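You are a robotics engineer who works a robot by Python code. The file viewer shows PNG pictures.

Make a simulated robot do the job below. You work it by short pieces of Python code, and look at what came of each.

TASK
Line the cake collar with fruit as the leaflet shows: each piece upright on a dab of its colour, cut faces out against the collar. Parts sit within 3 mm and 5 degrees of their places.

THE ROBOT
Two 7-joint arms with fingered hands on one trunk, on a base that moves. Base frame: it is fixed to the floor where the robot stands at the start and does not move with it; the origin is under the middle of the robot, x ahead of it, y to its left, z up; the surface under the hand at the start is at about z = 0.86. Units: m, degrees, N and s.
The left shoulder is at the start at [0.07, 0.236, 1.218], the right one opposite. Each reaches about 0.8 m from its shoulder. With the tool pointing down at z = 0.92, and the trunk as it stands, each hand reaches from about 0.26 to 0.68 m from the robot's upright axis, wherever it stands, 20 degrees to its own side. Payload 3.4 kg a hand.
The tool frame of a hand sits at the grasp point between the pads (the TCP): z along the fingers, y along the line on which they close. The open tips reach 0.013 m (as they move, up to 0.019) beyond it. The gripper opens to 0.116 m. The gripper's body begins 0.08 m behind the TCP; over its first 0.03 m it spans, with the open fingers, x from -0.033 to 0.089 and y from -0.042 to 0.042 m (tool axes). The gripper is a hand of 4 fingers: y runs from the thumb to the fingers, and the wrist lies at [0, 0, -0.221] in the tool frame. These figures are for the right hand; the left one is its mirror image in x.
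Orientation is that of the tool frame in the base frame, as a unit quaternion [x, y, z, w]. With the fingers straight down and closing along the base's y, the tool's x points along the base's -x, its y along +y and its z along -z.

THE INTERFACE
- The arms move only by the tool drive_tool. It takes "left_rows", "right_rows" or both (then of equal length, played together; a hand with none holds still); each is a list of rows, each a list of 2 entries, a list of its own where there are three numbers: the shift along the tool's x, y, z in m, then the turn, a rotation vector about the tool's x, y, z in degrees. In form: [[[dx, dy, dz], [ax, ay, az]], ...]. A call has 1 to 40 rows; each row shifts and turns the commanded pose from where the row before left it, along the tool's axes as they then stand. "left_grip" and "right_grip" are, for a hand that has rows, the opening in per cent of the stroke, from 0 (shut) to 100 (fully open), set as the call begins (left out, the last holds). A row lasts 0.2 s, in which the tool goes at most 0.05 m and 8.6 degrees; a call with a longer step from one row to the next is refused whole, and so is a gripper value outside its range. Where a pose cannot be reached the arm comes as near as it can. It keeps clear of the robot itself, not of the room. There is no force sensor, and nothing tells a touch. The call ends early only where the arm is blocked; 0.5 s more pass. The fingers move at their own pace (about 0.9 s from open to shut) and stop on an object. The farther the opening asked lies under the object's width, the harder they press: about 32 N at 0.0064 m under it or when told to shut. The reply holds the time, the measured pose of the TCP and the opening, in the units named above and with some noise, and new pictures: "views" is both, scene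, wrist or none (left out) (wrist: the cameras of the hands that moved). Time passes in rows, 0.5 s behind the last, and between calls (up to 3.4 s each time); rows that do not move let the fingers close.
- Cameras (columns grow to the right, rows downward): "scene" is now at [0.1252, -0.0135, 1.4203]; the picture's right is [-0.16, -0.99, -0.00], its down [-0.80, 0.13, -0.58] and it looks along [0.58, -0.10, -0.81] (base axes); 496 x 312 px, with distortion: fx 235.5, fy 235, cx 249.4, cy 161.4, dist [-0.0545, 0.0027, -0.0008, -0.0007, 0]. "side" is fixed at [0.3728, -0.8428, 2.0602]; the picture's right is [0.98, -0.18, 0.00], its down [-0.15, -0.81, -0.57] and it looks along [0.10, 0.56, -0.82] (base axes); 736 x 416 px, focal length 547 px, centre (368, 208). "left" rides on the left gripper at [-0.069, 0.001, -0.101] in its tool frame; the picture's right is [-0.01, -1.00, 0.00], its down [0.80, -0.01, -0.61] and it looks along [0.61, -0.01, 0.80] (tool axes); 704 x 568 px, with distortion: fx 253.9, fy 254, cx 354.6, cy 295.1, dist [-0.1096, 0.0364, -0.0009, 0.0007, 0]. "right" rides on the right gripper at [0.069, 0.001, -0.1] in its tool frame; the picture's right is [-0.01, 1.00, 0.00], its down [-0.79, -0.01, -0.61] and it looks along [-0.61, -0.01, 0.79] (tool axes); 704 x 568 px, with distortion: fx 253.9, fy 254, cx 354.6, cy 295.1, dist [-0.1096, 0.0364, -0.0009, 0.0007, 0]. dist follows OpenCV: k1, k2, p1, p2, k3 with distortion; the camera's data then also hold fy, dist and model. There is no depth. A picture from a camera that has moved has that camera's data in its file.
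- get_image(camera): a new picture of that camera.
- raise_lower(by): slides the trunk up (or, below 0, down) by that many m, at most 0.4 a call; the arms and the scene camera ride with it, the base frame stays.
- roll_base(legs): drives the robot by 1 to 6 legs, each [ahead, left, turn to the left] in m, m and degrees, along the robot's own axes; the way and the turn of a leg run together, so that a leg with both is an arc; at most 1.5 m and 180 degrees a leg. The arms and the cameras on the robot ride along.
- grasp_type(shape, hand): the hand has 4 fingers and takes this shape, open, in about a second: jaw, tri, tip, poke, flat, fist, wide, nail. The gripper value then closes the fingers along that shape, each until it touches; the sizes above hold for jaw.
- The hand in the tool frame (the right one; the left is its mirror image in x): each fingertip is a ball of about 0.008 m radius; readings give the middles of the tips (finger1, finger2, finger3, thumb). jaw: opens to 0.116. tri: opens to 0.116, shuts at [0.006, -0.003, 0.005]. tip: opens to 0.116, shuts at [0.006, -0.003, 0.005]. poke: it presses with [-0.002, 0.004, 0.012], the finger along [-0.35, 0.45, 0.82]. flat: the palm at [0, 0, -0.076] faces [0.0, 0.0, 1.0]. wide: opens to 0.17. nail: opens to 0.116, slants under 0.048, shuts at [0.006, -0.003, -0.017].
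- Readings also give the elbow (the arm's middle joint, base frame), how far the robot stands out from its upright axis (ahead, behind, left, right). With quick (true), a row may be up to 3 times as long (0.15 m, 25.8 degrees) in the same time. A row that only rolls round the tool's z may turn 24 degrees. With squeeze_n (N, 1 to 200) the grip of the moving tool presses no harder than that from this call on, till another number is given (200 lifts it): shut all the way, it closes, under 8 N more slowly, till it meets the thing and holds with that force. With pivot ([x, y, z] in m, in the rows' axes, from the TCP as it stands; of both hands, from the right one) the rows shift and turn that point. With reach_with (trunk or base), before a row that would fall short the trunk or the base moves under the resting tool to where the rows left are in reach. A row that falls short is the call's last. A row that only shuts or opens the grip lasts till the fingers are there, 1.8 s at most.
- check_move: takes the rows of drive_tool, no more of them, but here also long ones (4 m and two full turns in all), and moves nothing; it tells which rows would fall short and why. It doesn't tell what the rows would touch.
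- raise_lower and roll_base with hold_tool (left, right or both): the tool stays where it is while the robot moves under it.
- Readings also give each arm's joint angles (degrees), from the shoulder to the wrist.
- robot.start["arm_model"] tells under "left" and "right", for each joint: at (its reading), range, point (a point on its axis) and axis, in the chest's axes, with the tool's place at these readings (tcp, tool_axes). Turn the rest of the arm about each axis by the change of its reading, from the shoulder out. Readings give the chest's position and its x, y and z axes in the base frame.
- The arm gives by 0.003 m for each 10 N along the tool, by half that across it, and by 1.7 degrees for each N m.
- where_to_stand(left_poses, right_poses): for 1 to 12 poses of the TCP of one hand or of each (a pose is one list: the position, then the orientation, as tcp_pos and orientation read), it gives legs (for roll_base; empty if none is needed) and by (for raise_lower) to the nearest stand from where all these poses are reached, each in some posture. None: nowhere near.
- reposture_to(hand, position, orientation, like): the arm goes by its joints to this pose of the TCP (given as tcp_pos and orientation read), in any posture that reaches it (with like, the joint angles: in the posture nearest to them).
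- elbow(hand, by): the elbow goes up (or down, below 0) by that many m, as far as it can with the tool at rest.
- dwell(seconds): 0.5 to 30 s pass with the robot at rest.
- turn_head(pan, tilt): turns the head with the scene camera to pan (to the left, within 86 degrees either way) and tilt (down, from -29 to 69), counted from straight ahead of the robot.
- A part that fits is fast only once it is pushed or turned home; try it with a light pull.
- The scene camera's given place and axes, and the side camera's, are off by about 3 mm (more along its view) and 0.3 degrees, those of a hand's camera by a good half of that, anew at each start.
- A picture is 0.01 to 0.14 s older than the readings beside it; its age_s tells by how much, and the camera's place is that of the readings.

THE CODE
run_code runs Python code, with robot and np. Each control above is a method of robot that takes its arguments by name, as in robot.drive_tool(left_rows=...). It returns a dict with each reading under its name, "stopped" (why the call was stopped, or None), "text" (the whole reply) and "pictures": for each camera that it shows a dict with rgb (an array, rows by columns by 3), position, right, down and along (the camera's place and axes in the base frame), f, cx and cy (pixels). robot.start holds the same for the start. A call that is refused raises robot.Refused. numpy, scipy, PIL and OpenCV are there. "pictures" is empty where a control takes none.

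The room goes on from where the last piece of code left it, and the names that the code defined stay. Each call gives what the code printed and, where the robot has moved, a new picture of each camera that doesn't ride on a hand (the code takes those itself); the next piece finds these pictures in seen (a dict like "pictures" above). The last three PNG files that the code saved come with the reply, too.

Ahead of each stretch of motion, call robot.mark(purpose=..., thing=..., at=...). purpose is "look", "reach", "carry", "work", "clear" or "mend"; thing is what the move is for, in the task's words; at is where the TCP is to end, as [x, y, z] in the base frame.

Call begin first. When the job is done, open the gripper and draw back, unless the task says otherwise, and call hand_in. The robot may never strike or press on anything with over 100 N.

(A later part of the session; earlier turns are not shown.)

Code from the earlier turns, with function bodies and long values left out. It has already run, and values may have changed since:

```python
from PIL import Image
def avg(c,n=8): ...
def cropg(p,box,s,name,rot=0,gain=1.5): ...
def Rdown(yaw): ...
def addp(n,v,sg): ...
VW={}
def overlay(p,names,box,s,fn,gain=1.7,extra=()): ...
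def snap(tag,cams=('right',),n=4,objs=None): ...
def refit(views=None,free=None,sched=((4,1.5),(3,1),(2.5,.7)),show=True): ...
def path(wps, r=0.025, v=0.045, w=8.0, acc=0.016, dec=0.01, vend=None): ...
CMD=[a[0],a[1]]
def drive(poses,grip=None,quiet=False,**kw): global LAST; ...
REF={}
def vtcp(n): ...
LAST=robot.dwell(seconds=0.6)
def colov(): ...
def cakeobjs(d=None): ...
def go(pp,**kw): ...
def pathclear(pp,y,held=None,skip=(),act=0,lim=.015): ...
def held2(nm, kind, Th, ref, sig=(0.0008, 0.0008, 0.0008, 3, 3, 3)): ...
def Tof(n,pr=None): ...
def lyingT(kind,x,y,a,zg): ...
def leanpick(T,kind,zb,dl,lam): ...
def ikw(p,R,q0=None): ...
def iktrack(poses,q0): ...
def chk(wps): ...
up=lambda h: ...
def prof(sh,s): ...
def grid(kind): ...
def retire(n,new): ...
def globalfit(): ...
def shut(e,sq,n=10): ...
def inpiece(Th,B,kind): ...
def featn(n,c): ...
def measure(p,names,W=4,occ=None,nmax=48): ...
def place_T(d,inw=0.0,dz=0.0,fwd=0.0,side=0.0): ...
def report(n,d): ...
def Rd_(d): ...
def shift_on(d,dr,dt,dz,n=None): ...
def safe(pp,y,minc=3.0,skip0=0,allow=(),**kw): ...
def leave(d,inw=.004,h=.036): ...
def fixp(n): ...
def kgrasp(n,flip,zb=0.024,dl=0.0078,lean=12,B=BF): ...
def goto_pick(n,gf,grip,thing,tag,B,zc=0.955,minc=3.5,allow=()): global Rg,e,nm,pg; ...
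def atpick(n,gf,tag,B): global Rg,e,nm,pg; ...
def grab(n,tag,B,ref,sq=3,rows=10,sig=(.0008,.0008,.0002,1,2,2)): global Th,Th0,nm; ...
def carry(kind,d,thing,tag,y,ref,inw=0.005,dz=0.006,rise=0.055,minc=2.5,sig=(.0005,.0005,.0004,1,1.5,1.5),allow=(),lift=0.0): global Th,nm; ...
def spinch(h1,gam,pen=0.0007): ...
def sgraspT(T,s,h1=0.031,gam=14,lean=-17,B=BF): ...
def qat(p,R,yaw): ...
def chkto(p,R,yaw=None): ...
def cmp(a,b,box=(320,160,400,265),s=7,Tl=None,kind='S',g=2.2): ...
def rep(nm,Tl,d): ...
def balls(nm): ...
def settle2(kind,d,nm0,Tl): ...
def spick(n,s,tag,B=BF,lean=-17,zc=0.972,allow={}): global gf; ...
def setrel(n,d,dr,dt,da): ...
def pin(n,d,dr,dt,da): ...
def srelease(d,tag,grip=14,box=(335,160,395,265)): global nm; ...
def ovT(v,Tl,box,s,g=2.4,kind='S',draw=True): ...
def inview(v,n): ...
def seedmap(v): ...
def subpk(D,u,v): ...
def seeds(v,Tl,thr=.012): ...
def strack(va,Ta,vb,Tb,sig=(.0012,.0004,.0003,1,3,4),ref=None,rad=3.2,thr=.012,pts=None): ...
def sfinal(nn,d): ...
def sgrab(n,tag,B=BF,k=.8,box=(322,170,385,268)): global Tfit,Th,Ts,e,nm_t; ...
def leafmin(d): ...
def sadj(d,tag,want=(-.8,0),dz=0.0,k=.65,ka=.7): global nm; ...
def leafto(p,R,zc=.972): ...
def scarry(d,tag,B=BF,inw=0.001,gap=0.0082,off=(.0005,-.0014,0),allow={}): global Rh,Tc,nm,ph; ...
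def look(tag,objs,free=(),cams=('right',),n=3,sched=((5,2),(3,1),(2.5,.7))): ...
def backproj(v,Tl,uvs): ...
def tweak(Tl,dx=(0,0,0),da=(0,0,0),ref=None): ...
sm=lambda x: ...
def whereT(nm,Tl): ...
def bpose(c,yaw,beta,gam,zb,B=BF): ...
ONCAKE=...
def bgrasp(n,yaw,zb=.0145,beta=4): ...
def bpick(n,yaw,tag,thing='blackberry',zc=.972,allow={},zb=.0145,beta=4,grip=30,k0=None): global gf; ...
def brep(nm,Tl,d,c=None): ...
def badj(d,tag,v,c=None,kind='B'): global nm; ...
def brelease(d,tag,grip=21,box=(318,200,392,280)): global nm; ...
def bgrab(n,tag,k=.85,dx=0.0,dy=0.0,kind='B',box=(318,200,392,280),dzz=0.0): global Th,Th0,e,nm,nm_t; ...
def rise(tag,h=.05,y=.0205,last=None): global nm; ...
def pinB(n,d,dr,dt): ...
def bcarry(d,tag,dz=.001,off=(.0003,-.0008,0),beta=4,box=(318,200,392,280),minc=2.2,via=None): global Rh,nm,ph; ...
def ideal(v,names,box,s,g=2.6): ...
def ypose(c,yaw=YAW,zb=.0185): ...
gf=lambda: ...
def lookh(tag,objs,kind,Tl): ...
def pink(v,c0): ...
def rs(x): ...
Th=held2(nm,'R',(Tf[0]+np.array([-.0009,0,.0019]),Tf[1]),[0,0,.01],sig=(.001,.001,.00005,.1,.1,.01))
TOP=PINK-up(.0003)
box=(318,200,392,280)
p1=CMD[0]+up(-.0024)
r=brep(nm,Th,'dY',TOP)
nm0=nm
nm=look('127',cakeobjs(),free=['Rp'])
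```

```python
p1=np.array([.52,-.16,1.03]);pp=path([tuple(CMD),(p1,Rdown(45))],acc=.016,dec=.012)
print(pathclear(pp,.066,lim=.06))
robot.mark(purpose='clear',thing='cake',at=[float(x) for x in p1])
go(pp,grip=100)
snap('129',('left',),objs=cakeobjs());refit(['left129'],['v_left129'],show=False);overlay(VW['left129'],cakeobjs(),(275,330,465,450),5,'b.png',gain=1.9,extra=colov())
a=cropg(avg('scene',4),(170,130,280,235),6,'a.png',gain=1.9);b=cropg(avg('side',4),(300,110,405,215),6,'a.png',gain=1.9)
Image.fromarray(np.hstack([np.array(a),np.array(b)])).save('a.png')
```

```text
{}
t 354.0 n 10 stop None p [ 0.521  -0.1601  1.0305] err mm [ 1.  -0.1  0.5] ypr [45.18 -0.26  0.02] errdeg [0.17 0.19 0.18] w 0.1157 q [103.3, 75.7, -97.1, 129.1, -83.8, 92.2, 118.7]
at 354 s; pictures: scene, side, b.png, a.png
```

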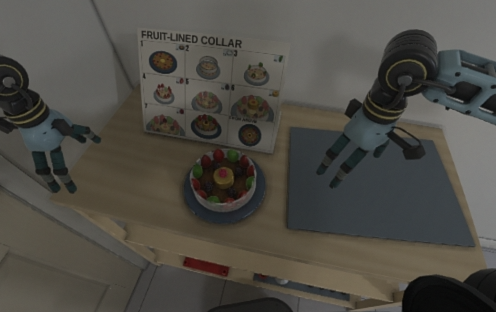

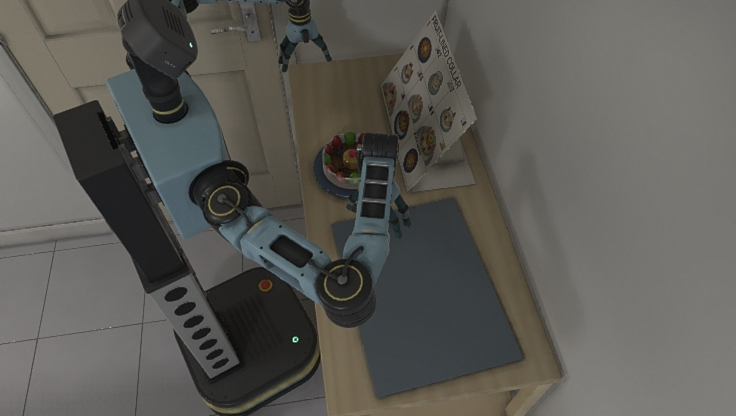

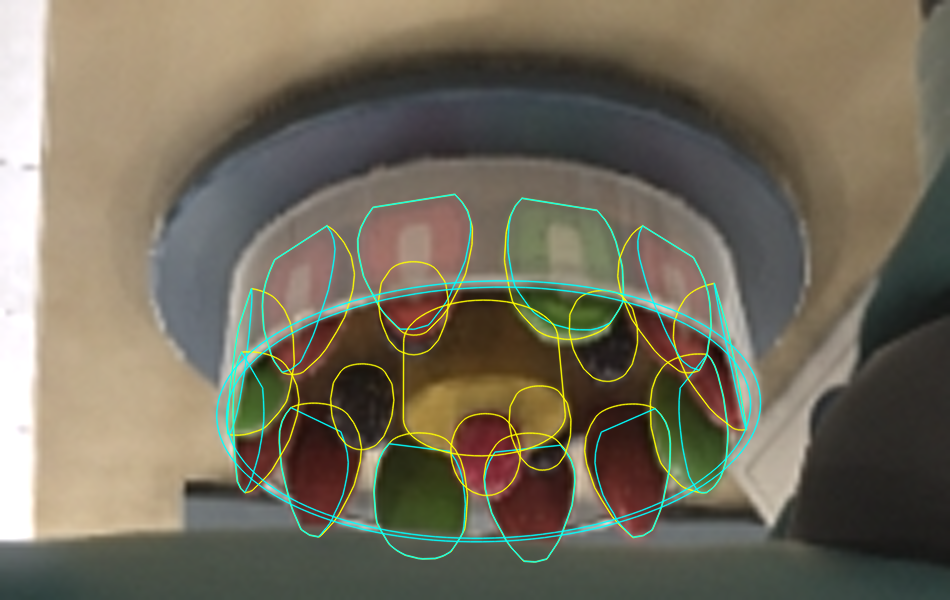

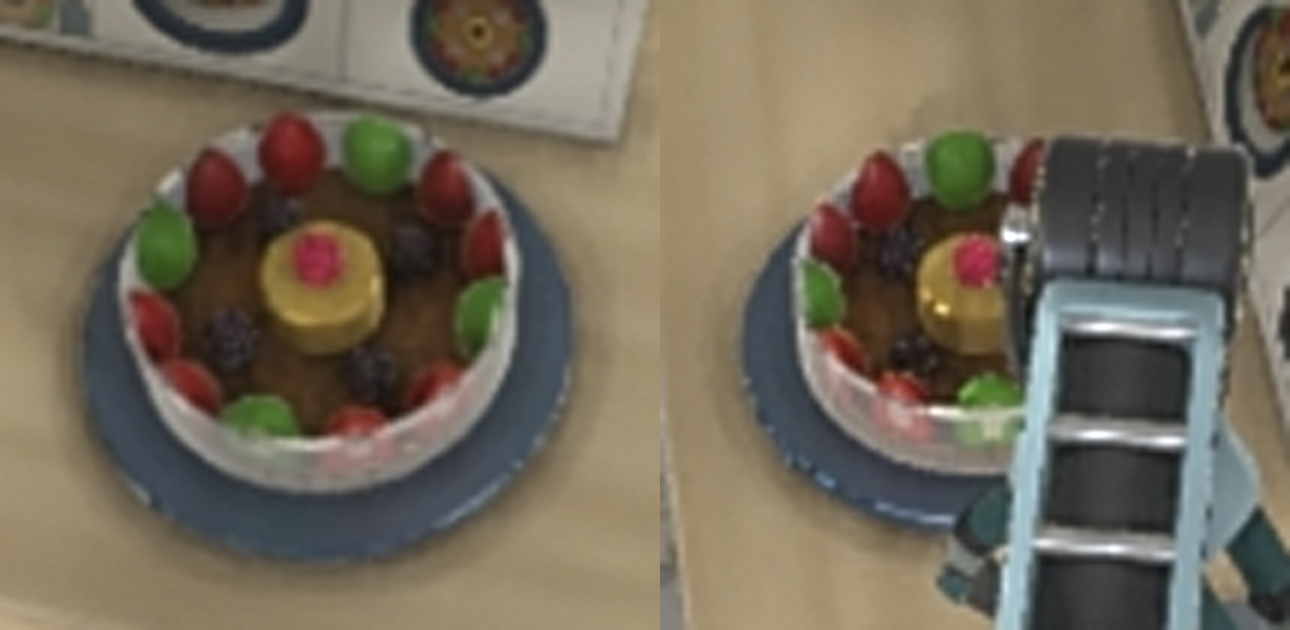

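Request:
hand_in()

```text
Handed in.
```

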